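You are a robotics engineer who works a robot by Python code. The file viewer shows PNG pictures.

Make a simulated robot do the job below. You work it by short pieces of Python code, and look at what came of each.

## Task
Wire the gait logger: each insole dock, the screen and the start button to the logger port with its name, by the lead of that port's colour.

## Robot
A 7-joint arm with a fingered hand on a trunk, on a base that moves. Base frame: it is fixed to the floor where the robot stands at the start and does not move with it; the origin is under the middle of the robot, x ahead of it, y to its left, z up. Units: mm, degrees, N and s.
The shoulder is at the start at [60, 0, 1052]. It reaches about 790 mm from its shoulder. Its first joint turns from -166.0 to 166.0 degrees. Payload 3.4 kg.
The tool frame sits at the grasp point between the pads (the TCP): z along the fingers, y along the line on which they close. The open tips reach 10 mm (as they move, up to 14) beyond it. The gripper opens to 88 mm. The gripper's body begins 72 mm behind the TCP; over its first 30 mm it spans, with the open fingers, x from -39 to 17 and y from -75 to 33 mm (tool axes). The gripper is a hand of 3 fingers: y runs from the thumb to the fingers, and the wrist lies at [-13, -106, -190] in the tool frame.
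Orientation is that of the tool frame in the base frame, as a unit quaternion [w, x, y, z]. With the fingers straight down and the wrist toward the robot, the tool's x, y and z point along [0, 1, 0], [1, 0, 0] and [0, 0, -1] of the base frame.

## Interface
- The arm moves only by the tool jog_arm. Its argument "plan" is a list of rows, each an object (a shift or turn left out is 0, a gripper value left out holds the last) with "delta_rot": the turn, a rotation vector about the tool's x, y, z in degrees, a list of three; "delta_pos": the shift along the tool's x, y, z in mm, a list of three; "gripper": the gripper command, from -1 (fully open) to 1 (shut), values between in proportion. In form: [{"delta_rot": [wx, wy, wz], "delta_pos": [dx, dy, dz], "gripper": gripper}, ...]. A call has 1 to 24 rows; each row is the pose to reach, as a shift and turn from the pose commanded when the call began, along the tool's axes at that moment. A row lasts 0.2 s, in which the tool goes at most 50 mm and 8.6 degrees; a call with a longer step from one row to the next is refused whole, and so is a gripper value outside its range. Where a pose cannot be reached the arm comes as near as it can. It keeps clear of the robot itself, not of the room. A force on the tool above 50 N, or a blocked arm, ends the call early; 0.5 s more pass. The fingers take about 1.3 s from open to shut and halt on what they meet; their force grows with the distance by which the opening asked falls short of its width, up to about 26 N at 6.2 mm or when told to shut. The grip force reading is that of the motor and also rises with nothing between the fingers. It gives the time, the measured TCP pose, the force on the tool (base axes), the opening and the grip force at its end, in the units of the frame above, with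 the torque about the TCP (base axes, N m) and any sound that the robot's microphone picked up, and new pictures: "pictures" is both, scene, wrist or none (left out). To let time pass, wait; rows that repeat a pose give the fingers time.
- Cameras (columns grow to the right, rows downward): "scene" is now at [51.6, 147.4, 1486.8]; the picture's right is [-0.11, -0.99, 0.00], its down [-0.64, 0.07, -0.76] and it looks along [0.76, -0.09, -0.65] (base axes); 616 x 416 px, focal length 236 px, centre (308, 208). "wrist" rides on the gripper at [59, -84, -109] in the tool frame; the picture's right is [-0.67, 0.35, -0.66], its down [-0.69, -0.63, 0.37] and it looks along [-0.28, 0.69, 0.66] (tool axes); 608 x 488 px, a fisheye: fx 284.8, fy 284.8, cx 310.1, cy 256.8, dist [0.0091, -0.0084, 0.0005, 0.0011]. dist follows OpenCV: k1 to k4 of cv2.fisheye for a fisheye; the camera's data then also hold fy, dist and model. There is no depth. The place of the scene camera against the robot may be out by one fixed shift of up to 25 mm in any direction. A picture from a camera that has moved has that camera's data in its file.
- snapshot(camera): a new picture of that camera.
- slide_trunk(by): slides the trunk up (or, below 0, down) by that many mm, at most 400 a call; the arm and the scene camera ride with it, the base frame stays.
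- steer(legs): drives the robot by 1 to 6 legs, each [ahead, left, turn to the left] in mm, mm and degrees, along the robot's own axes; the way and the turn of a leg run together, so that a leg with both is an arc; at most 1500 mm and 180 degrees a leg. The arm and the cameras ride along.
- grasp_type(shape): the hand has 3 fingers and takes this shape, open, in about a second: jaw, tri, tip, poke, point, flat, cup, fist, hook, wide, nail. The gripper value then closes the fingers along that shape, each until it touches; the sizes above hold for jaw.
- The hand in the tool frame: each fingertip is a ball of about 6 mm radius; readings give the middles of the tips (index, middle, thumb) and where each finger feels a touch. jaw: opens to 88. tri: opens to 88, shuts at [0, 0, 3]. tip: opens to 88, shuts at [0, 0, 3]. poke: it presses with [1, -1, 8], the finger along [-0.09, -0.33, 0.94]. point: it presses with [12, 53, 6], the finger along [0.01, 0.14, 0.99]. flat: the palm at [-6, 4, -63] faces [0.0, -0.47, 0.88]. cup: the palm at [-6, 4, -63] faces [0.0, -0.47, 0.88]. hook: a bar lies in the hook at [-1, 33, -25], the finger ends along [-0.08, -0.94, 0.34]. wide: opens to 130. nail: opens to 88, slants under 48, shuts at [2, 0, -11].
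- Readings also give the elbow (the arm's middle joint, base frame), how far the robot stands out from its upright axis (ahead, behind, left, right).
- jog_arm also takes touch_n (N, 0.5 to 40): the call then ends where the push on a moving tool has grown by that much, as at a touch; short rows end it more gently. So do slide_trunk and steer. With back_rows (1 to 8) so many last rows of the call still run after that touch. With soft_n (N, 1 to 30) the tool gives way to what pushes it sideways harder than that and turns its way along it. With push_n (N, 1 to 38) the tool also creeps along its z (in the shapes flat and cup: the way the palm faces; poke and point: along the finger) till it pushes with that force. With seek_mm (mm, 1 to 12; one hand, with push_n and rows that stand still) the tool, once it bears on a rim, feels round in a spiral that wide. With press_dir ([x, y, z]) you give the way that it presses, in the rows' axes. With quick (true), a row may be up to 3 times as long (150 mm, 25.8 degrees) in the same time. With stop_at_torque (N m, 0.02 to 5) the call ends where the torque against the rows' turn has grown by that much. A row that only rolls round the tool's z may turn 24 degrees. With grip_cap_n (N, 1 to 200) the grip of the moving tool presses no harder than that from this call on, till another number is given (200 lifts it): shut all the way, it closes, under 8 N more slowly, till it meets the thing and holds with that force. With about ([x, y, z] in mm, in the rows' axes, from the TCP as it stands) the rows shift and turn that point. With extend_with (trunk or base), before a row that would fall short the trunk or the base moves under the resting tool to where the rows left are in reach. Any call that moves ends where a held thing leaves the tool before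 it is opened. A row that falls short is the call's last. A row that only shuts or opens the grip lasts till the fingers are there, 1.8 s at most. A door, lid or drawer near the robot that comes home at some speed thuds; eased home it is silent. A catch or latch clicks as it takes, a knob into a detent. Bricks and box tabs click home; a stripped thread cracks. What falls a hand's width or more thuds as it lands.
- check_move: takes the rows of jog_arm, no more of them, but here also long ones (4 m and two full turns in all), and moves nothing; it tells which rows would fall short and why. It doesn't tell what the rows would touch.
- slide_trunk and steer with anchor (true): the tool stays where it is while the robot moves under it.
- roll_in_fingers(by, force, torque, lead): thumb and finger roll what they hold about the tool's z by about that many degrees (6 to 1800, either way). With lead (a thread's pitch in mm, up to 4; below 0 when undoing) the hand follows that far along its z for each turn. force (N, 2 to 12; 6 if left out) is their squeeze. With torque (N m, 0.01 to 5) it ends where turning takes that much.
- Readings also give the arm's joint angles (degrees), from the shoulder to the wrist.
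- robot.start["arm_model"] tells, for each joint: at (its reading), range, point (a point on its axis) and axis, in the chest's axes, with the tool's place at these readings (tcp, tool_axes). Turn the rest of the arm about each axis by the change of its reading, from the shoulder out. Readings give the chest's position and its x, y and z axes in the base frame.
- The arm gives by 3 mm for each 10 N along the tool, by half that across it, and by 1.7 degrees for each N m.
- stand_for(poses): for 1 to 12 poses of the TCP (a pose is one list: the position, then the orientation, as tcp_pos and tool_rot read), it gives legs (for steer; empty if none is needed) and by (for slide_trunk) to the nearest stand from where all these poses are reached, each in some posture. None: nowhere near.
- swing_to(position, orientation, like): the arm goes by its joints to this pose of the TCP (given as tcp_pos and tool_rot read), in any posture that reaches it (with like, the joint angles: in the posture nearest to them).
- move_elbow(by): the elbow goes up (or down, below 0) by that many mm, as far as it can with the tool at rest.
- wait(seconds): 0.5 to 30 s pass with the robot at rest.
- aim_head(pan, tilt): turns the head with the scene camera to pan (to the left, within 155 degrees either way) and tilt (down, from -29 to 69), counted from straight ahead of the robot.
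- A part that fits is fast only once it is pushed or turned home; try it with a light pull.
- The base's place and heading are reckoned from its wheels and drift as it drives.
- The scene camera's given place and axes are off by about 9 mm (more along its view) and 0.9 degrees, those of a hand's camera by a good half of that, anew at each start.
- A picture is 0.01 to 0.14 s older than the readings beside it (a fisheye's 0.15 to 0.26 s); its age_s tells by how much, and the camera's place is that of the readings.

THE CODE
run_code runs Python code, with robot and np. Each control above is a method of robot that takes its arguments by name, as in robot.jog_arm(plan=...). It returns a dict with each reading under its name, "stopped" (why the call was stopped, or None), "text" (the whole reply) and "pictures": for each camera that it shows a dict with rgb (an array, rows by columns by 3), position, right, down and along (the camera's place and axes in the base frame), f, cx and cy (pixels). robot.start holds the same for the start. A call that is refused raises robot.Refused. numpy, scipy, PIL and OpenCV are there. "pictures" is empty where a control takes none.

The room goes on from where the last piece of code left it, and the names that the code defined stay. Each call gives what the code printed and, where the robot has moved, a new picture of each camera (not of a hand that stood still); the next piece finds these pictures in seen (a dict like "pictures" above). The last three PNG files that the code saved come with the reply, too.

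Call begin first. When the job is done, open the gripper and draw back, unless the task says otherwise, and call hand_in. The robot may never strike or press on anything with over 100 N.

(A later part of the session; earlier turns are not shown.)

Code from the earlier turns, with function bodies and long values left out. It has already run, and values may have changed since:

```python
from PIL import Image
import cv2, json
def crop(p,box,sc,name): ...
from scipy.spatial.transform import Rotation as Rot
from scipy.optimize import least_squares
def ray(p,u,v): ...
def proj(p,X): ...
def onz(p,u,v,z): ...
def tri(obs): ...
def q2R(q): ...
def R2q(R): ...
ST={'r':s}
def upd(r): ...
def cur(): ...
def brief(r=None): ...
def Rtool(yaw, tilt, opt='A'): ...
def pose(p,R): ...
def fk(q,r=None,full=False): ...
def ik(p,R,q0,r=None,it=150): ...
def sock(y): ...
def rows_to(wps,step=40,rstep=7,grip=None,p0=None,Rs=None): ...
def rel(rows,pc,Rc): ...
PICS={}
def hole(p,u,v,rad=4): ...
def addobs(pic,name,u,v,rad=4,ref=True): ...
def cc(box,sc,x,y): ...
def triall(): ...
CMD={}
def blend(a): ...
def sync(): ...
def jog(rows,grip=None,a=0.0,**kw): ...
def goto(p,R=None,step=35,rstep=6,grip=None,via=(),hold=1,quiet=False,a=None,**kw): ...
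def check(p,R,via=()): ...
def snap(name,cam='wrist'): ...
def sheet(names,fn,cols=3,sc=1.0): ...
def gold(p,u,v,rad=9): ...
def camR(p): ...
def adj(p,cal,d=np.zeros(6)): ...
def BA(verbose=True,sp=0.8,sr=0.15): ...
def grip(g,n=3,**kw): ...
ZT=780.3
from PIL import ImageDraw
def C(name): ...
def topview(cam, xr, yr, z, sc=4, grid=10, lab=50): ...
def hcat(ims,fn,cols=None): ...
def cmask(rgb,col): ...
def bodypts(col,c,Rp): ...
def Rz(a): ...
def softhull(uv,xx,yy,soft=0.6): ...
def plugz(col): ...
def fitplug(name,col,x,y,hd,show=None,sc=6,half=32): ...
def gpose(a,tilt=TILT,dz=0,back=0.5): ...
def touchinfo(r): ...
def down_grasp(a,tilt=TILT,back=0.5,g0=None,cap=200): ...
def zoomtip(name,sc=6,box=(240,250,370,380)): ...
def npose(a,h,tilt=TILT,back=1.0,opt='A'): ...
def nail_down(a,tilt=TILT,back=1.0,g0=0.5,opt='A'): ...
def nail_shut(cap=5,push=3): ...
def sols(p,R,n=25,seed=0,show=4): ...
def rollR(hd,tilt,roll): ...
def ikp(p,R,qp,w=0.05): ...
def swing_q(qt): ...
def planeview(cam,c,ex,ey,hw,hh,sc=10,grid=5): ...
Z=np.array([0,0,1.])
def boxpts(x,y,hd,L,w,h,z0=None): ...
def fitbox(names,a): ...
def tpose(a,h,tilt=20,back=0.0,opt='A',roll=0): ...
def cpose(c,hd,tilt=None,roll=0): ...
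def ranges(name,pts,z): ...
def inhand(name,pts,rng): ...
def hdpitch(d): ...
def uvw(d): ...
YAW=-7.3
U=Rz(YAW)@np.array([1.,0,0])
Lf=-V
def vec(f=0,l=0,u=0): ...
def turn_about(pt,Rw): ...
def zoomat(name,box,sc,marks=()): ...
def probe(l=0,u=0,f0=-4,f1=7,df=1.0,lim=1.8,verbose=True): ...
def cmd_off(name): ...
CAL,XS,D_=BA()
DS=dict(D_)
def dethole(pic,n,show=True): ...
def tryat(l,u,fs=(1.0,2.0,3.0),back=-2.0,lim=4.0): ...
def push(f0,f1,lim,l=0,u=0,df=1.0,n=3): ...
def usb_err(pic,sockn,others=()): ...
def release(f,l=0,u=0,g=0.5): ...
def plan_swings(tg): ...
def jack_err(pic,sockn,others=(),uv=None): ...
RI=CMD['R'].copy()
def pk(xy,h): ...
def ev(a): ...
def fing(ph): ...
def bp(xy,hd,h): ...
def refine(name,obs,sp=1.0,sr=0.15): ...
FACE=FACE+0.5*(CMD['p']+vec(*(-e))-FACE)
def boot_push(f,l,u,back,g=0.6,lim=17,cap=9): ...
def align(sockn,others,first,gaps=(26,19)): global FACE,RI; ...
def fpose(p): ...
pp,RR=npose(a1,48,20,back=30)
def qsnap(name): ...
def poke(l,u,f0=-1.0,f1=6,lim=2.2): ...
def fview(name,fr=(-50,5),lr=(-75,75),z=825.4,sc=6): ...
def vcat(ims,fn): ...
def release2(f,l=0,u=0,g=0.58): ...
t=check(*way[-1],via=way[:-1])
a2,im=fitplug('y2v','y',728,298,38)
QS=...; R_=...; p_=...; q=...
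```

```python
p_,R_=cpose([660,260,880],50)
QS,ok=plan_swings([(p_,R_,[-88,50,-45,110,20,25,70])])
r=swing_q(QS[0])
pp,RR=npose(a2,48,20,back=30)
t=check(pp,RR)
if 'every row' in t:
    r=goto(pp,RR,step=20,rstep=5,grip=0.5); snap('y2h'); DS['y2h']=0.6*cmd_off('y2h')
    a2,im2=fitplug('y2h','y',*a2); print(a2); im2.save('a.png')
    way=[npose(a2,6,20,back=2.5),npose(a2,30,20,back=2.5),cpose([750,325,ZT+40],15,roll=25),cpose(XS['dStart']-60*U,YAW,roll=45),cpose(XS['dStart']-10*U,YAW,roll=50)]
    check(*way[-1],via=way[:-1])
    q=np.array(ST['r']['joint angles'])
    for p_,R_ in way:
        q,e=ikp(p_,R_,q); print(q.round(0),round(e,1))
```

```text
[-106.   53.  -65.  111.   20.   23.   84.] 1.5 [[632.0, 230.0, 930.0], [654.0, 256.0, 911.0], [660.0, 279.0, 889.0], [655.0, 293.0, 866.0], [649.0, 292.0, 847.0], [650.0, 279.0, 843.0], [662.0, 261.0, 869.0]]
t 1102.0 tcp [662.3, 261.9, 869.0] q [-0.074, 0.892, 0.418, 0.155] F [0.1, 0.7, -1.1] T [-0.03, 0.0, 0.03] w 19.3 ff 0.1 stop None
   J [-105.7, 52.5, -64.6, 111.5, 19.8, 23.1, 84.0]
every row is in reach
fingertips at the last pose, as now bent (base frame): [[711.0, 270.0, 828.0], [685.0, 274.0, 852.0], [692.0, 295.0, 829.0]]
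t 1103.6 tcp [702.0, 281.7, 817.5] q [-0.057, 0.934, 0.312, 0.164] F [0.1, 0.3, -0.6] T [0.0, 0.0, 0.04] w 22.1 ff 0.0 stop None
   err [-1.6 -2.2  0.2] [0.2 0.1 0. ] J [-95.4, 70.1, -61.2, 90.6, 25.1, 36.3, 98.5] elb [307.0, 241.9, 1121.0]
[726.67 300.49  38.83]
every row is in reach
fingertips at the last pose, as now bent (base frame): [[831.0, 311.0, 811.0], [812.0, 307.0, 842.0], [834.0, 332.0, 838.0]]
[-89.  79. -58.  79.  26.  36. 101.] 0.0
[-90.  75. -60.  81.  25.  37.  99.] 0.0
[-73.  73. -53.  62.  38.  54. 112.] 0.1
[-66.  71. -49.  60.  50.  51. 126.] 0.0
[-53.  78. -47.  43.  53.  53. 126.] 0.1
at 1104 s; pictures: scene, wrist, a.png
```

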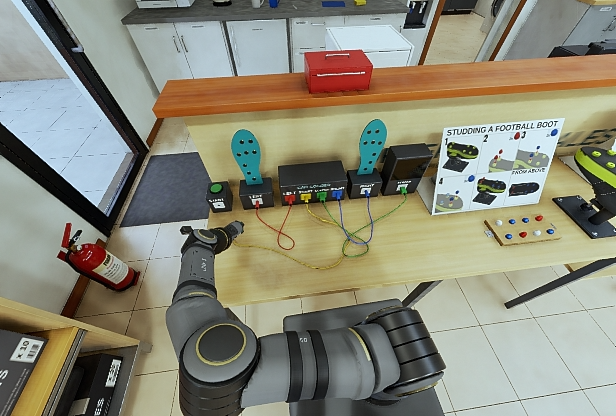

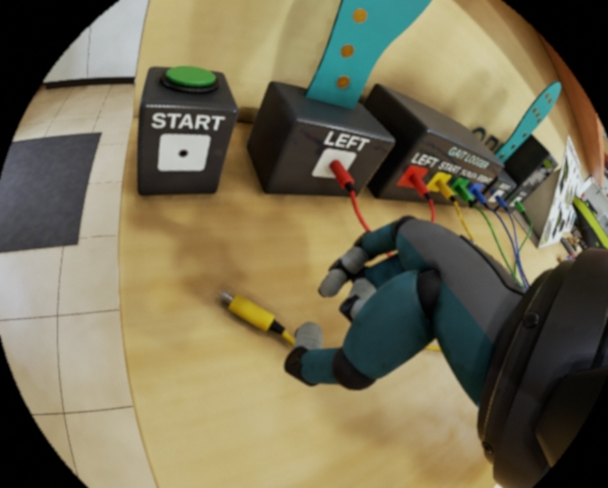

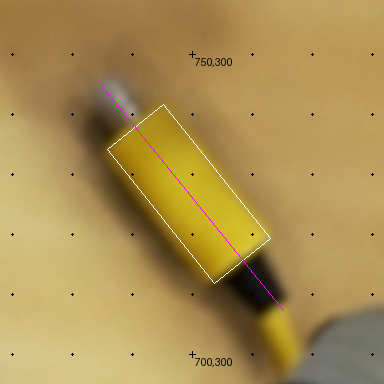

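```python
a2[2]=37.5
r=nail_down(a2,20,back=3,g0=0.5); snap('y2d')
if not r['stopped']:
    r=nail_shut(cap=6,push=4.5); r=nail_shut(cap=10,push=4.5); snap('y2shut')
    r=goto(CMD['p']+[0,0,16],CMD['R'],step=5,quiet=True); print(touchinfo(r),r['finger_force']); snap('y2up')
    hcat([zoomat(n,(255,265,355,350),6) for n in ('y2d','y2shut','y2up')],'a.png')
```

```text
down to h 4.5 F [0.24, -0.98, 3.09] ['fingertips: [[2.3, 17.0, -11.2], [-6.7, -3.0, -40.1], [1.8, -17.0, -11.7]]', 'touch: [-, -, [-1.1, -14.9, -5.4]]'] [724.9, 300.3, 776.5] 22.0
t 1115.7 tcp [725.6, 298.7, 774.6] q [-0.057, 0.933, 0.316, 0.164] F [0.1, 0.1, 5.5] T [-0.02, 0.01, -0.01] w 7.9 ff 5.9 stop None
['fingertips: [[3.2, 6.8, -11.0], [-7.4, -1.8, -48.6], [1.5, -13.3, -12.2]]', 'touch: [[0.8, 6.3, -9.4], -, [1.6, -9.7, -10.4]]']
t 1117.4 tcp [725.7, 298.6, 774.8] q [-0.057, 0.933, 0.316, 0.164] F [0.4, 0.1, 4.3] T [-0.04, -0.01, 0.0] w 6.8 ff 10.1 stop None
['fingertips: [[3.2, 6.8, -11.0], [-7.4, -1.8, -48.6], [1.5, -11.9, -12.7]]', 'touch: [[1.7, 5.2, -9.0], -, [2.6, -7.8, -11.4]]']
['fingertips: [[2.6, 7.1, -10.1], [-6.9, -2.2, -48.1], [1.5, -11.9, -12.7]]', 'touch: [[3.6, 4.0, -10.1], -, [1.8, -8.2, -11.3]]'] 4.9
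at 1120 s; pictures: scene, wrist, a.png
```

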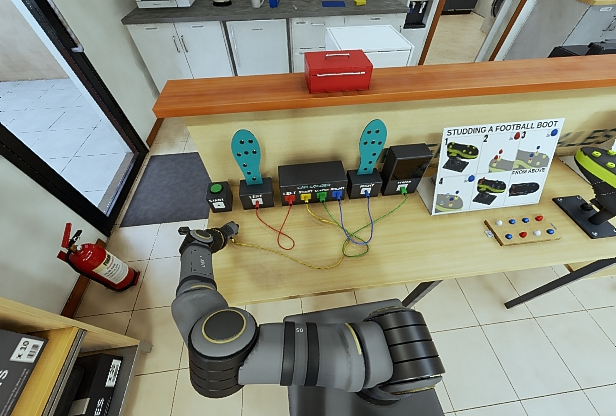

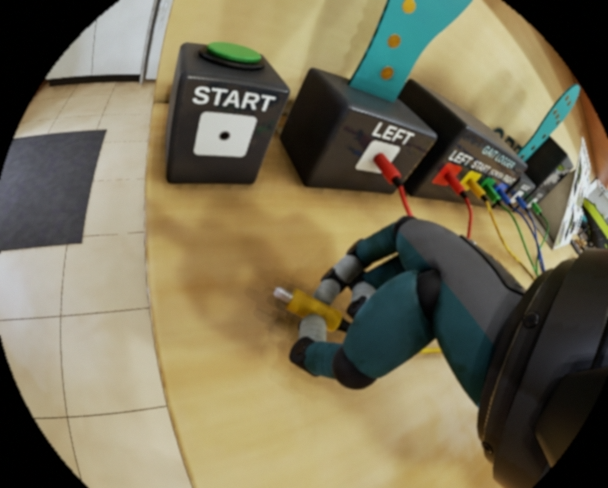

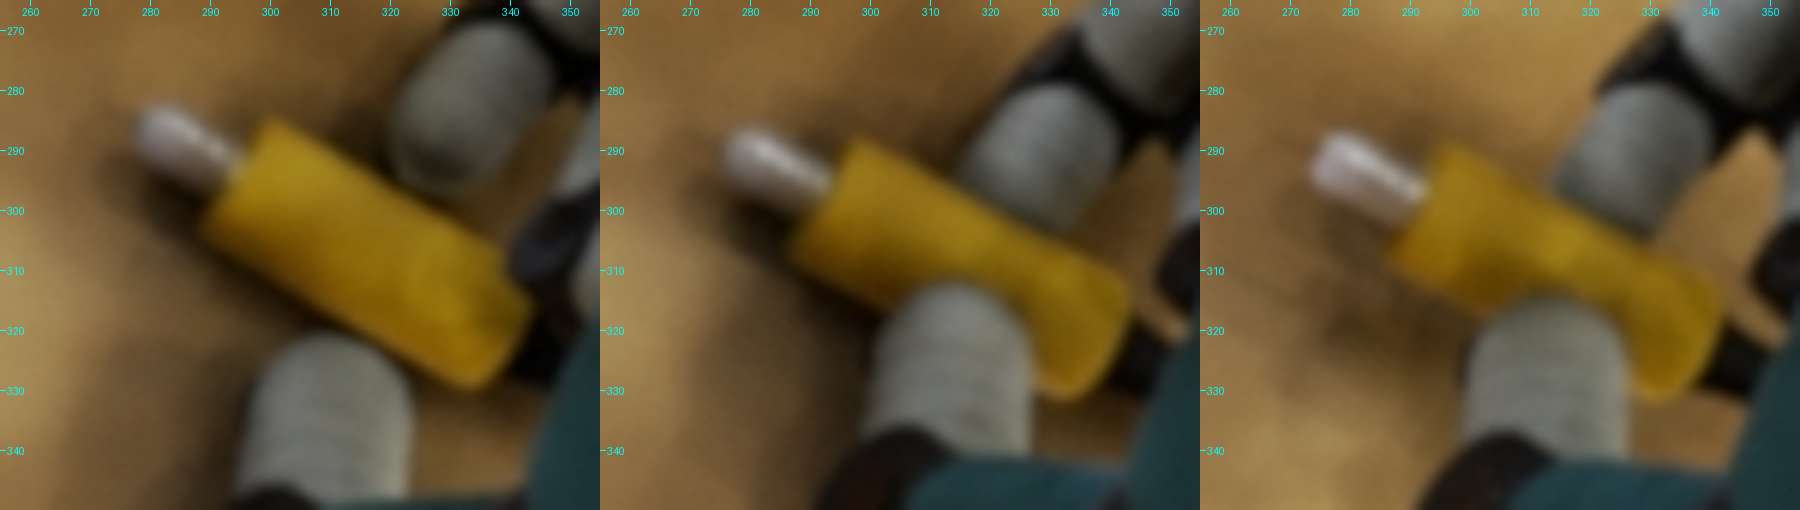

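```python
snap('sc','scene'); c=C('sc')
for z in (700,900,1100): print(z,onz(c,85,330,z).round(0), onz(c,0,295,z).round(0))
wayA=[cpose([722,325,ZT+24],55),cpose([712,370,ZT+24],75),cpose([712,440,ZT+24],80)]
wayB=[cpose([742,400,ZT+28],58,roll=5),cpose([758,358,ZT+36],28,roll=18),cpose(XS['dStart']-75*U,YAW,roll=42)]
t=check(*wayB[-1],via=wayA+wayB[:-1])
q=np.array(ST['r']['joint angles'])
for p_,R_ in wayA+wayB:
    q,e=ikp(p_,R_,q); print(q.round(0),round(e,1),(p_+R_@[59,-84,-109]).round(0),fk(q,full=True)[2][3].round(0))
if 'every row' in t:
    r=goto(*wayA[-1],via=wayA[:-1],step=8,rstep=3); print(touchinfo(r)); snap('y2n1')
    hcat([zoomat(n,(255,265,355,350),6) for n in ('y2up','y2n1')],'a.png')
```

```text
700 [562. 736. 700.] [ 739. 1031.  700.]
900 [484. 579. 900.] [615. 797. 900.]
1100 [ 406.  423. 1100.] [ 490.  563. 1100.]
every row is in reach
fingertips at the last pose, as now bent (base frame): [[769.0, 326.0, 817.0], [745.0, 314.0, 847.0], [769.0, 339.0, 831.0]]
[-88.  70. -53.  85.  22.  23.  87.] 0.0 [665. 390. 916.] [ 334.  236. 1120.]
[-81.  62. -40.  85.  15.  11.  71.] 0.1 [636. 411. 916.] [ 358.  220. 1147.]
[-79.  70. -39.  67.  14.  20.  72.] 0.0 [633. 474. 916.] [ 367.  228. 1114.]
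[-77.  75. -46.  58.  17.  36.  90.] 0.1 [690. 456. 927.] [ 382.  225. 1096.]
[-69.  76. -46.  50.  24.  54. 110.] 0.1 [754. 408. 948.] [ 413.  209. 1092.]
[-66.  68. -43.  62.  39.  49. 131.] 0.0 [786. 315. 963.] [ 419.  196. 1125.]
t 1124.7 tcp [711.5, 444.5, 792.6] q [-0.11, 0.754, 0.634, 0.133] F [-0.3, 0.9, -0.3] T [0.03, -0.01, -0.02] w 5.9 ff 4.3 stop None
   err [-0.8  2.6 -0.7] [-0.2 -0.1  0.1] J [-80.0, 70.7, -40.9, 67.0, 17.5, 19.9, 69.6] elb [363.6, 230.0, 1111.9]
['fingertips: [[2.6, 7.1, -10.1], [-7.3, -1.8, -47.2], [3.1, -12.7, -11.5]]', 'touch: [[2.8, 4.2, -10.3], -, [2.2, -8.7, -10.4]]']
at 1125 s; pictures: scene, wrist, a.png
```

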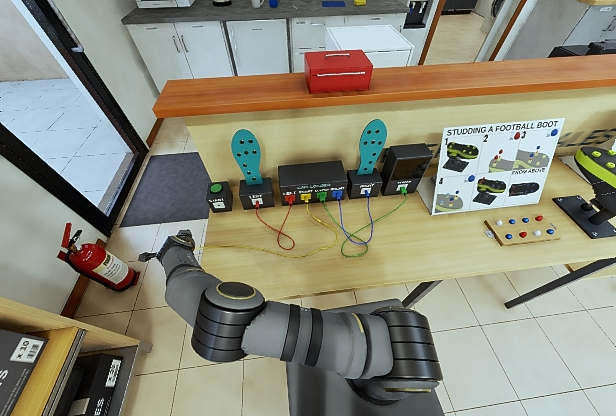

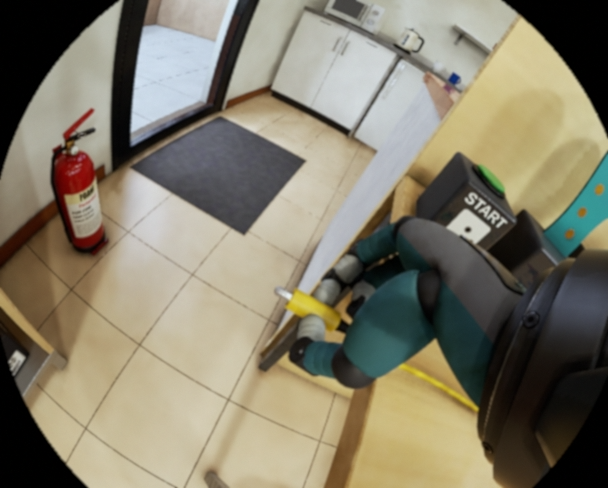

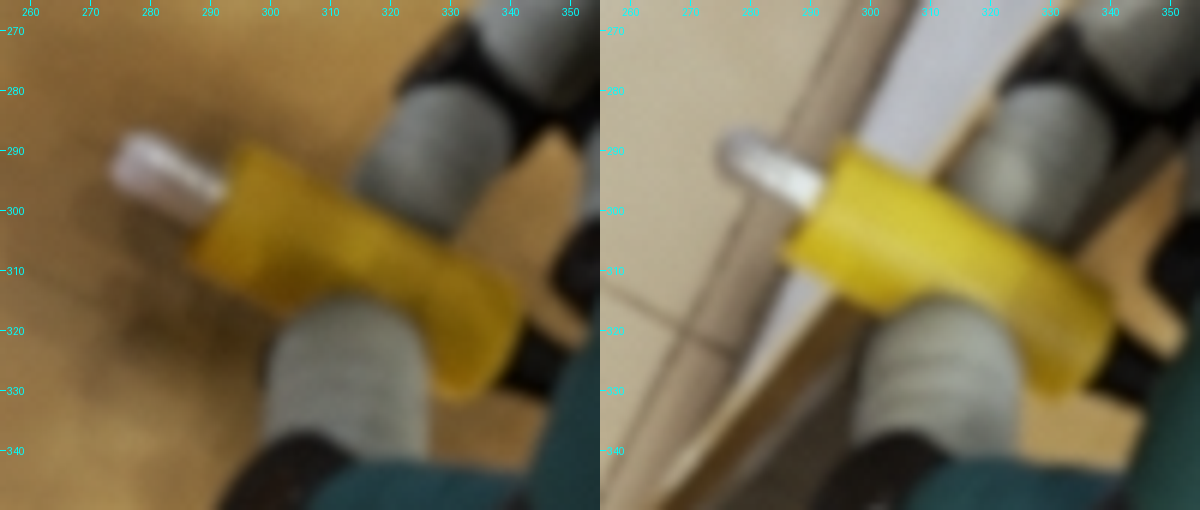

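```python
r=goto(*wayB[-1],via=wayB[:-1],step=8,rstep=3); print(touchinfo(r)); snap('y2n2')
r=goto(*cpose(XS['dStart']-62*U+2*Z,YAW,roll=49),step=5,rstep=3); snap('y2a')
hcat([zoomat(n,(255,265,355,350),6) for n in ('y2shut','y2n2','y2a')],'a.png')
```

```text
t 1133.1 tcp [770.8, 336.1, 814.3] q [-0.341, 0.914, -0.121, 0.184] F [0.3, 0.2, -0.1] T [0.02, -0.02, 0.0] w 5.9 ff 4.6 stop None
   err [-0.  -0.5 -1.8] [-0.1  0.1 -0. ] J [-66.5, 68.7, -45.1, 62.2, 41.6, 49.9, 129.9] elb [416.4, 198.9, 1120.2]
['fingertips: [[2.3, 8.1, -10.0], [-7.3, -1.8, -47.2], [3.4, -11.5, -11.5]]', 'touch: [[3.5, 4.1, -10.4], -, [3.3, -8.1, -10.5]]']
t 1134.8 tcp [784.5, 334.9, 819.2] q [-0.397, 0.89, -0.129, 0.184] F [0.1, -0.6, -0.1] T [0.01, 0.0, 0.0] w 6.9 ff 4.6 stop None
   err [ 0.7 -1.   0.1] [-0.1 -0.  -0. ] J [-63.4, 66.7, -42.3, 65.1, 48.6, 44.9, 122.6] elb [427.1, 190.2, 1130.8]
at 1135 s; pictures: scene, wrist, a.png
```

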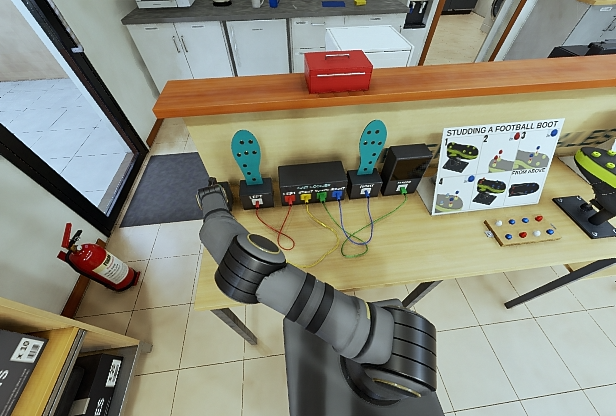

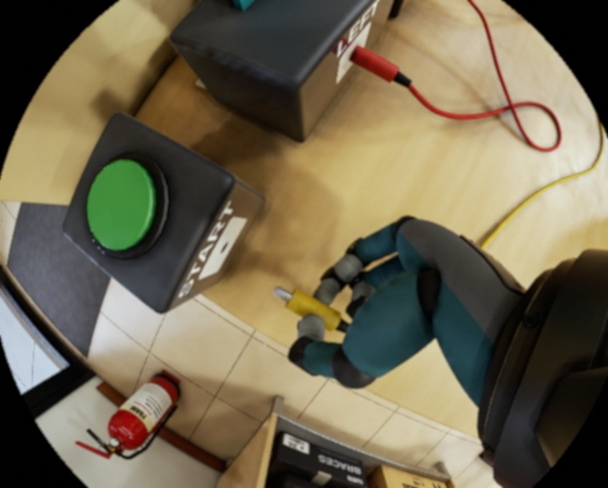

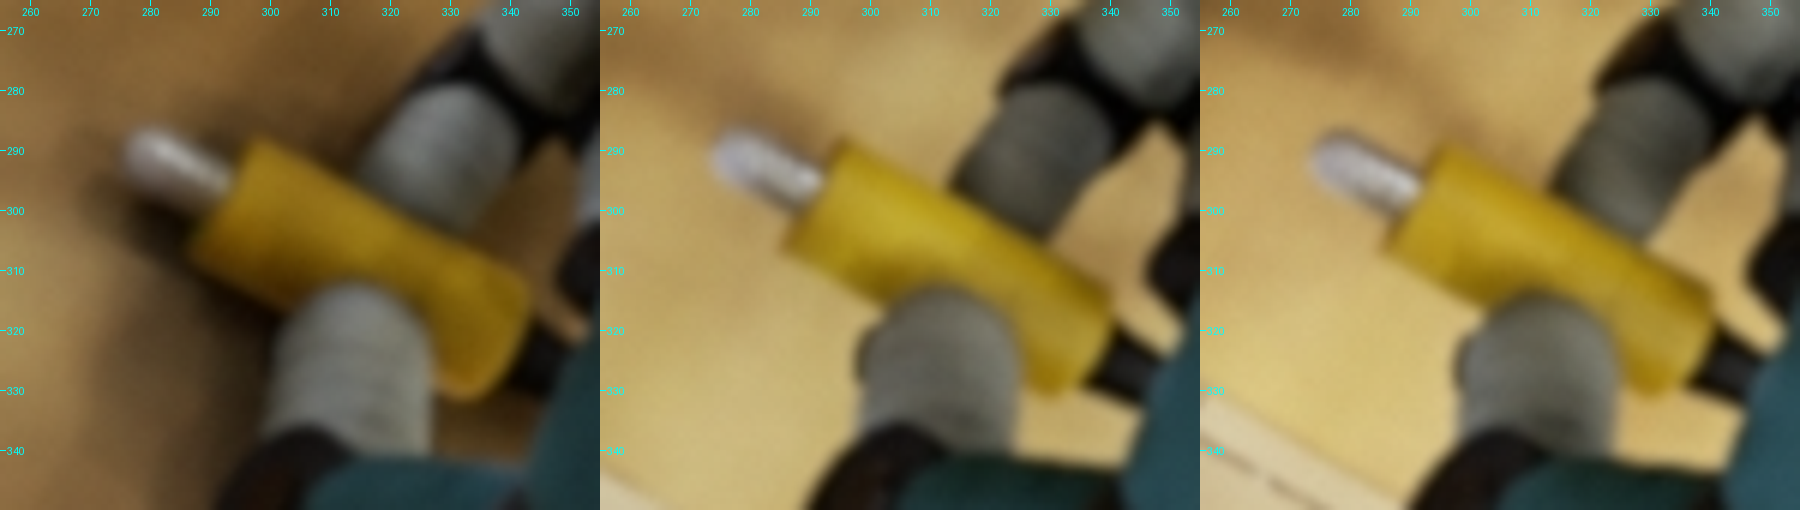

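```python
ims=[];rays=[]
for n in ('y2h','y2d','y2shut','y2up','y2set','y2m3','y2n2','y2a'):
    uv,im=dethole(n,'dStart'); cam=adj(PICS[n],CAL); o,d=ray(cam,*uv); rays.append((o,d))
    e=XS['dStart']-o; e=(o+d*(e@d))-XS['dStart']; print(n,np.round(uv,1),'miss',uvw(e).round(1),'dir',uvw(d).round(2)); ims.append(im)
A=sum(np.eye(3)-np.outer(d,d) for o,d in rays); b=sum((np.eye(3)-np.outer(d,d))@o for o,d in rays); X=np.linalg.solve(A,b); print(X,uvw(X-XS['dStart']))
hcat(ims,'b.png')
ptsA=[(276.8,289.6),(291.9,297.7),(338.5,321.8)]; ptsB=[(274.6,289.7),(290.1,297.7),(336.3,322.2)]
hcat([zoomat('y2shut',(265,275,350,340),10,ptsA),zoomat('y2a',(265,275,350,340),10,ptsB)],'a.png')
DS['y2shut']=np.zeros(6); RG=ranges('y2shut',ptsA,ZT+6); print(RG)
DS['y2a']=np.zeros(6); P=inhand('y2a',ptsB,RG); print(np.linalg.norm(P[0]-P[1]),np.linalg.norm(P[1]-P[2]),hdpitch(P[0]-P[2]),uvw(P[0]-XS['dStart']))
cam=C('y2a'); print([(cam['R'].T@(p-cam['tcp'])).round(1) for p in P])
```

```text
y2h [183.4 153.5] miss [ 0.1 -0.1  0.2] dir [ 0.81 -0.11 -0.57]
y2d [228.6 119. ] miss [ 0.1 -1.4  0.9] dir [ 0.86 -0.25 -0.45]
y2shut [228.7 118.3] miss [ 0.6 -0.3  1.3] dir [ 0.86 -0.25 -0.44]
y2up [224.6 135.9] miss [1.2 0.1 1.9] dir [ 0.83 -0.24 -0.5 ]
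y2set [213.9 123.4] miss [ 0.4 -1.1  1.3] dir [ 0.85 -0.24 -0.47]
y2m3 [154.  195.5] miss [ 0.7 -0.9  0.6] dir [ 0.51 -0.19 -0.84]
y2n2 [202.6 235. ] miss [ 0.8 -0.9  0.2] dir [ 0.32  0.09 -0.94]
y2a [224.6 247.6] miss [ 0.3 -0.6 -0.1] dir [ 0.23  0.21 -0.95]
[842.6  319.37 825.52] [ 0.28 -0.64  1.23]
[148.4855237322766, 149.08460634868956, 154.46885766071713]
9.089737644828315 28.211091602735088 (np.float64(-4.925234241537929), np.float64(3.2595522004960946)) [-34.64   3.34   3.93]
[array([26.1, -4.1,  0.1]), array([17.6, -3.4, -3. ]), array([ -8.9,  -1.5, -12.4])]
at 1135 s; pictures: b.png, a.png
```

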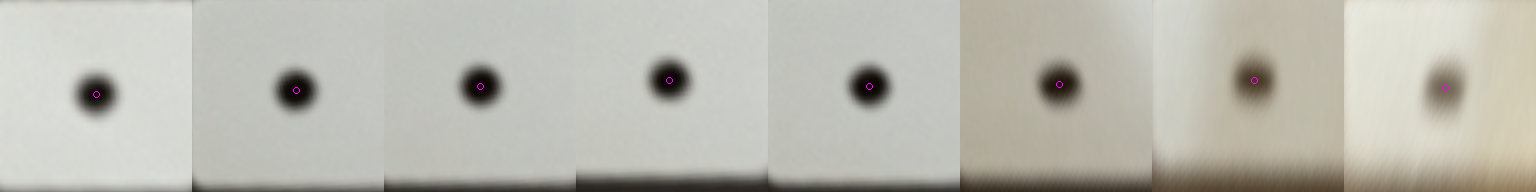

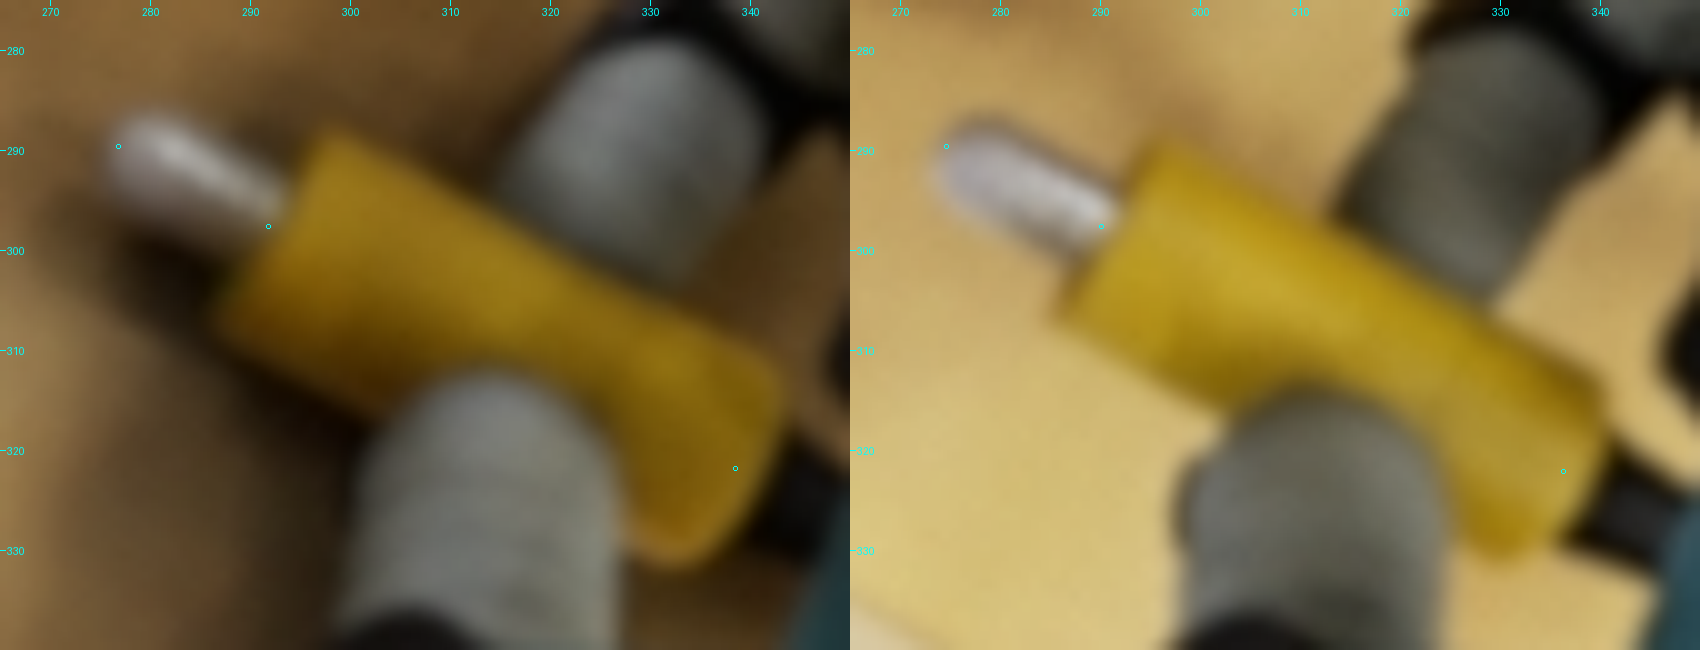

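```python
XS['dStart']=np.array([842.6,319.4,825.4]); RG=[r_+0.8 for r_ in RG]
align('dStart',(),'y2a',gaps=(28,21))
def fview(name,sock='dStart',fr=(-50,15),lr=(-50,50),sc=8):
    cam=C(name); c=XS[sock].copy()
    f=fr[1]-(np.arange(int((fr[1]-fr[0])*sc))+.5)/sc; l=lr[1]-(np.arange(int((lr[1]-lr[0])*sc))+.5)/sc
    P=c+f[:,None,None]*U+l[None,:,None]*Lf
    uv=proj(cam,P).astype(np.float32)-0.5
    im=Image.fromarray(cv2.remap(np.ascontiguousarray(cam['rgb']).astype(np.uint8),uv[...,0],uv[...,1],cv2.INTER_CUBIC)); d=ImageDraw.Draw(im)
    for ff in range(fr[0],fr[1]+1,5):
        v=(fr[1]-ff)*sc
        for ll in range(lr[0],lr[1]+1,5): d.point([((lr[1]-ll)*sc,v),((lr[1]-ll)*sc+1,v)],fill=(0,255,255))
        d.text((2,v-5),str(ff),fill=(0,255,255))
    d.line([(lr[1]*sc,0),(lr[1]*sc,im.size[1])],fill=(255,0,255))
    return im
hcat([fview('y2a'),fview('al')],'b.png'); hcat([zoomat('al',(215,215,365,365),5,ptsB)],'a.png'); print(ST['r']['joint angles'])
check(FACE+vec(18),RI)
```

```text
refine [ 0.18  0.15  0.07  0.01 -0.02  0.  ] [-0.1  0. ]
err [-34.71   4.35   2.13] hd,pitch [-4.9  3.2]
refine [ 0.81 -0.04  0.15 -0.   -0.07 -0.02] [-0.2 -0.1]
err [-28.7    1.51  -0.9 ] hd,pitch [-7.4 -0.1]
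refine [-0.29  4.3   0.83  0.4   0.02  0.06] [-0.4  1.2]
err [-23.51   4.64  -0.07] hd,pitch [-7.2 -0.3]
spread [array([-1.8,  3.4, -0.7]), array([-1.1,  1.9,  0.2]), array([ 1.1, -1.9, -0.2])]
[-59.0, 70.1, -42.4, 56.6, 48.0, 51.5, 126.9]
every row is in reach
fingertips at the last pose, as now bent (base frame): [[834.0, 310.0, 819.0], [811.0, 297.0, 848.0], [837.0, 323.0, 835.0]]
at 1140 s; pictures: scene, wrist, b.png, a.png
```

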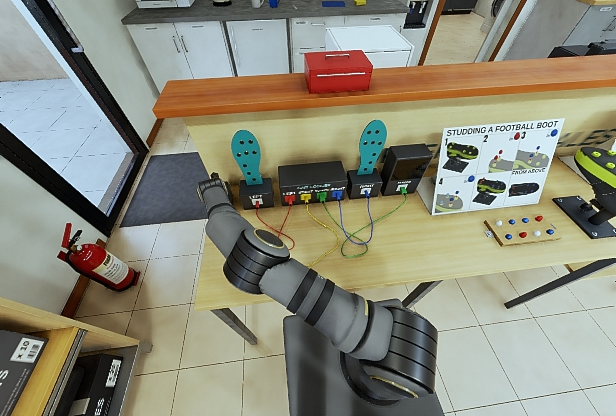

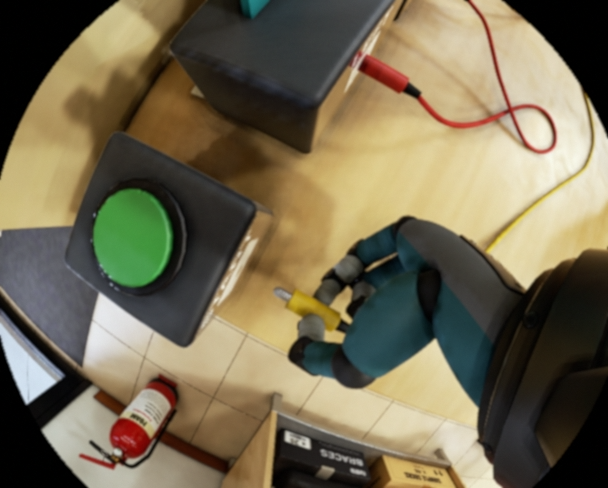

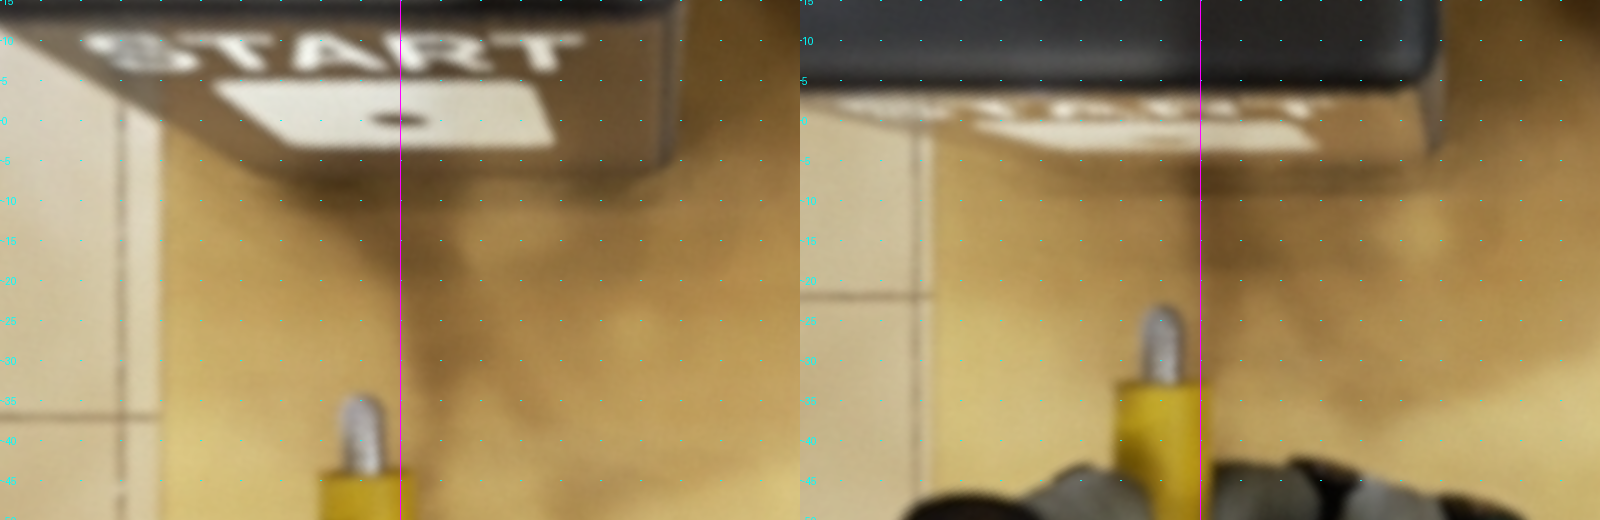

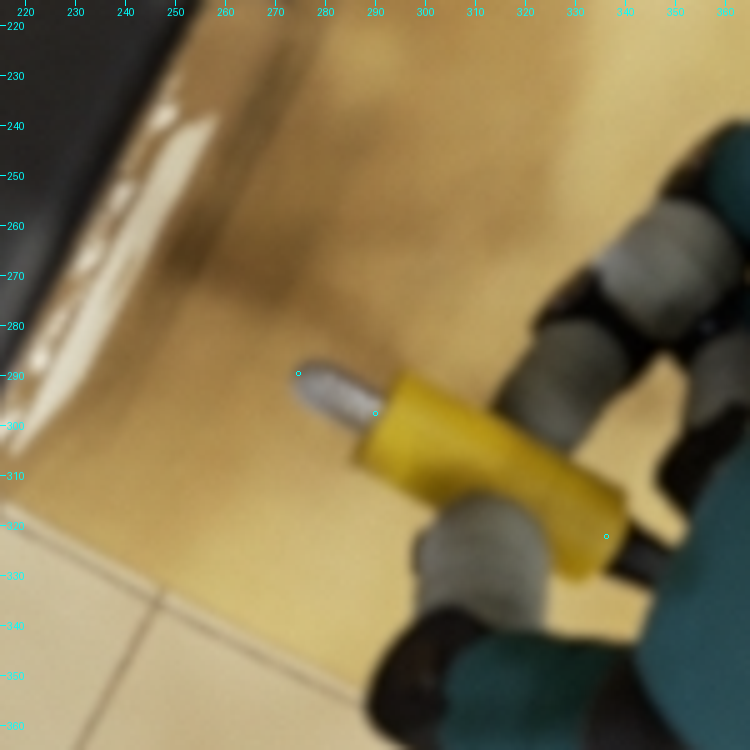

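```python
DS['al']=np.zeros(6); P=inhand('al',ptsB,RG); print(uvw(P[0]-XS['dStart']), uvw(PICS['al']['tcp']-PICS['al']['cp']))
FACE=CMD['p']+21*U+0.3*Z
r=goto(FACE+vec(-14),RI,step=3,quiet=True); snap('al2'); DS['al2']=np.zeros(6); print(uvw(inhand('al2',ptsB,RG)[0]-XS['dStart']),uvw(PICS['al2']['tcp']-PICS['al2']['cp']))
log=probe(f0=-4,f1=8,lim=3.5); snap('pr'); DS['pr']=np.zeros(6); print(touchinfo(ST['r']),ST['r']['finger_force'])
hcat([fview('al2'),fview('pr')],'b.png')
```

```text
[-22.47  -0.57  -1.15] [ 0.7   1.23 -1.24]
[-13.35  -0.16  -0.95] [ 0.01  0.83 -1.04]
-3.0 [ 0.1 -0.6  0.1] [-3.1  1.4 -2.8] [2.5, 7.9, -10.3] [2.8, -13.2, -11.8]
-2.0 [-0.4 -0.  -0.2] [-2.4  0.8 -2.5] [2.5, 7.9, -10.3] [2.8, -13.2, -11.8]
-1.0 [ 0.3  0.1 -0.2] [-0.7  1.4 -2.6] [2.5, 7.9, -10.3] [2.8, -13.2, -11.8]
0.0 [-0.5 -0.6 -0.3] [ 0.1  1.1 -1.3] [2.5, 7.9, -10.3] [2.8, -13.2, -11.8]
1.0 [-0.9 -0.4 -0.7] [ 2.2  2.3 -2.4] [2.5, 7.9, -10.3] [2.1, -11.7, -11.4]
2.0 [-1.2 -0.3 -0.1] [ 1.4  0.4 -1.5] [2.5, 7.9, -10.3] [2.1, -11.7, -11.4]
3.0 [-2.  -0.2 -0.4] [ 1.5  0.4 -1.4] [2.5, 7.9, -10.3] [2.6, -11.9, -12.0]
4.0 [-2.7 -0.4 -0.3] [ 2.9  1.1 -0.1] [3.2, 6.9, -11.3] [1.5, -12.1, -11.5]
5.0 [-2.4 -0.4  0.3] [ 3.1  0.9 -0.4] [3.0, 7.0, -9.8] [1.9, -10.6, -11.4]
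6.0 [-3.6 -0.2  0.3] [ 3.   1.2 -2.2] [3.0, 7.0, -9.8] [1.9, -10.6, -11.4]
['fingertips: [[3.0, 7.0, -9.8], [-6.8, -1.5, -49.5], [1.9, -10.6, -11.4]]', 'touch: [[2.3, 3.6, -9.7], -, [2.9, -7.0, -10.6]]'] 10.2
at 1151 s; pictures: scene, wrist, b.png
```

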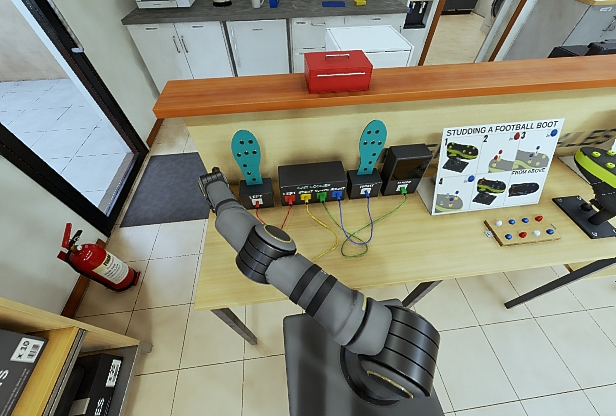

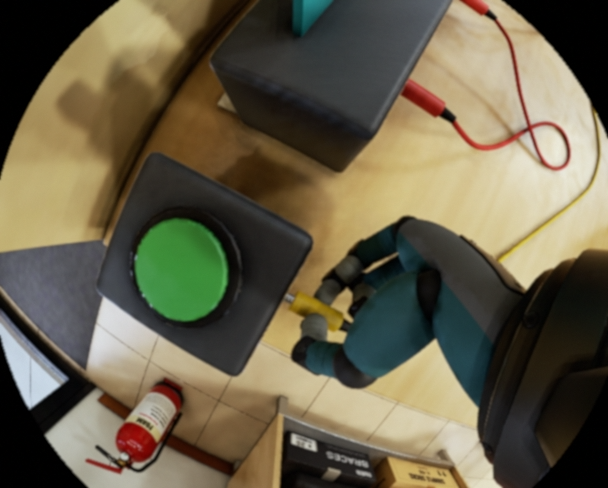

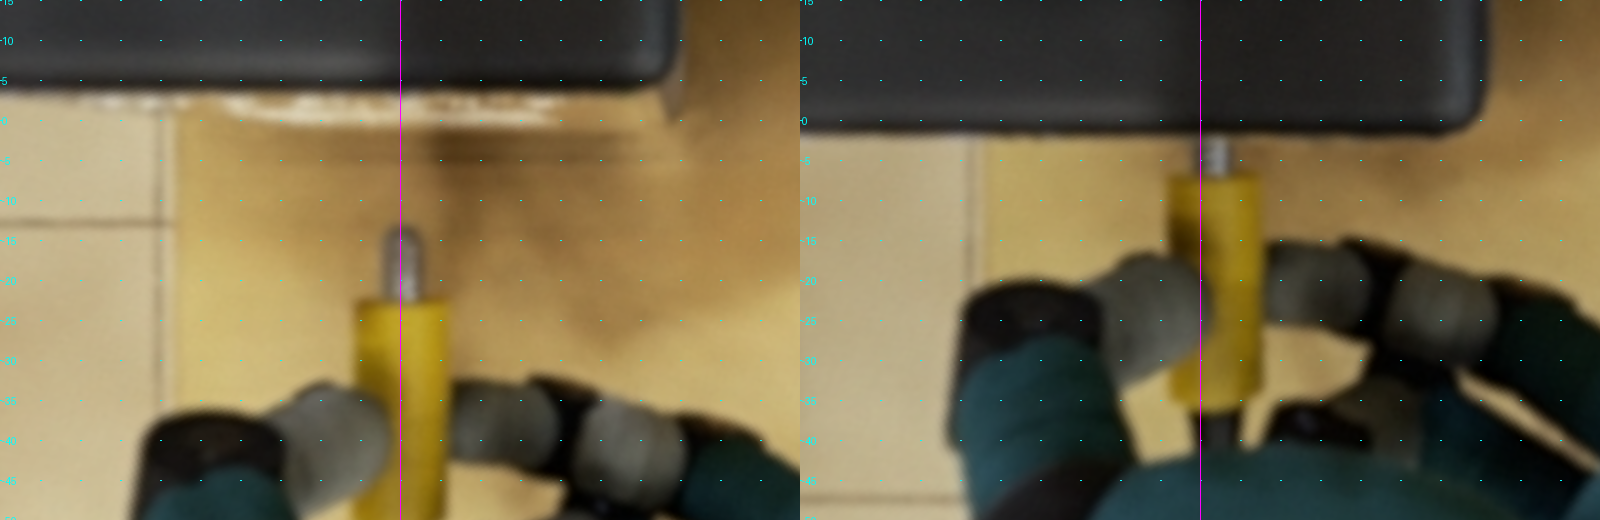

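```python
f,sn=push(7,14,9.3,l=0.3,u=0.4); snap('pr3'); DS['pr3']=np.zeros(6); print(touchinfo(ST['r']))
hcat([fview('pr'),fview('pr3')],'b.png')
```

```text
7.0 [-4.9 -0.7  0.1] [ 3.9  0.5 -1.1] [3.0, 7.0, -9.8] [1.9, -10.6, -11.4] 9.7 [] 
8.0 [-5.9 -0.5  0.2] [ 6.3  0.9 -0.4] [3.0, 7.0, -9.8] [1.9, -10.6, -11.4] 10.2 [] 
9.0 [-7.5 -1.2 -0.8] [ 6.5  1.3 -1.3] [3.0, 7.0, -9.8] [1.9, -10.6, -11.4] 9.8 [] 
10.0 [-8.2 -1.   0.1] [ 6.8  1.4 -1.3] [3.0, 7.0, -9.8] [1.9, -10.6, -11.4] 10.0 [] 
11.0 [-8.9 -0.5  0.1] [ 8.3  1.5 -0.8] [3.0, 7.0, -9.8] [1.9, -10.6, -11.4] 10.0 [] 
12.0 [-8.2 -0.9  0. ] [ 8.4  1.5 -0.8] [3.0, 7.0, -9.8] [1.9, -10.6, -11.4] 10.5 [] 
13.0 [-8.8 -1.2 -0.4] [8.8 0.6 0.4] [3.1, 7.9, -9.9] [1.9, -10.6, -11.4] 10.4 [] 
14.0 [-9.  -0.9 -0.4] [9.2 0.7 0.2] [3.1, 7.9, -9.9] [1.9, -10.6, -11.4] 10.2 [] 
['fingertips: [[3.1, 7.9, -9.9], [-6.8, -1.5, -49.5], [1.9, -10.6, -11.4]]', 'touch: [[2.9, 4.5, -10.0], -, [2.1, -7.0, -9.7]]']
at 1158 s; pictures: scene, wrist, b.png
```

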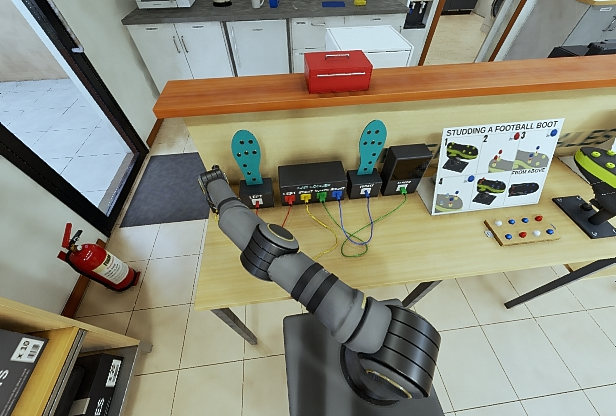

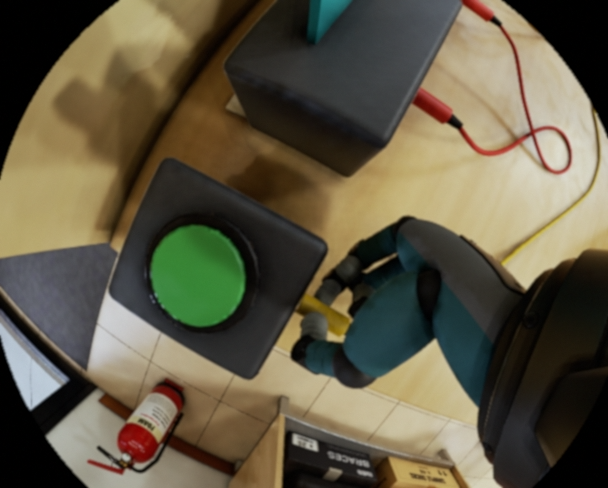

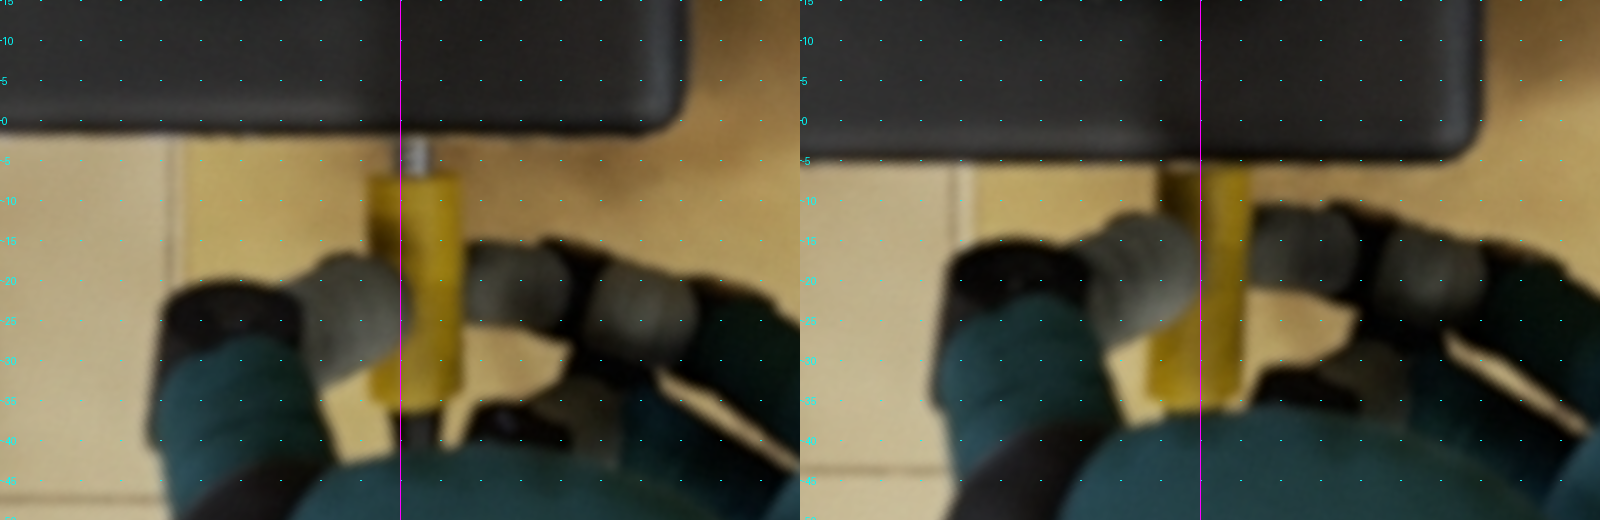

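```python
def edge_px(name,z,ls=(-20,-10,0,10,20)):
    # front silhouette of box top : strongest brightness step along f on plane z
    cam=C(name); c=XS['dStart'].copy(); c[2]=z; out=[]
    for l in ls:
        f=np.arange(-12,12,0.1); P=c+f[:,None]*U+l*Lf; uv=proj(cam,P).astype(np.float32)-0.5
        g=cv2.remap(np.ascontiguousarray(cam['rgb']).astype(np.float32),uv[None,:,0],uv[None,:,1],cv2.INTER_CUBIC)[0].mean(1)
        d=np.gradient(np.convolve(g,np.ones(7)/7,'same'))[8:-8]; out.append(f[8:-8][d.argmin()])
    return np.round(out,1)
for z in (870,880,890):
    print(z,[edge_px(n,z,(-25,-18,14,20)).tolist() for n in ('al2','pr','pr3')])
for n in ('y2a','al','al2','pr','pr3'): print(n,uvw(C(n)['position']-XS['dStart']).round(1))
vcat([fview(n,'dLeft',fr=(-45,10),lr=(-25,25),sc=8) for n in ('al2',)],'x.png')
hcat([fview(n,'dLeft',fr=(-45,10),lr=(-20,20),sc=8) for n in ('y2a','al','al2','pr','pr3')],'a.png')
hcat([zoomat(n,(265,270,360,345),8) for n in ('pr','pr3')],'b.png')
```

```text
870 [[-0.0, -0.0, -0.1, 0.2], [1.6, 1.8, 1.7, 1.8], [0.8, 0.9, 1.0, 0.9]]
880 [[-0.9, -0.8, -0.7, -0.1], [2.6, 2.7, 2.6, 3.6], [-8.9, 2.3, 2.4, 2.9]]
890 [[-1.5, -1.5, -0.9, -11.0], [-10.0, 3.4, 4.4, 5.2], [-6.0, 3.8, 4.3, -8.6]]
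y2a [-35.8 -31.8 147. ]
al [-16.2 -36.  143.7]
al2 [ -7.5 -35.6 144. ]
pr [ 10.  -36.8 144.2]
pr3 [ 15.5 -35.7 145.9]
at 1158 s; pictures: x.png, a.png, b.png
```

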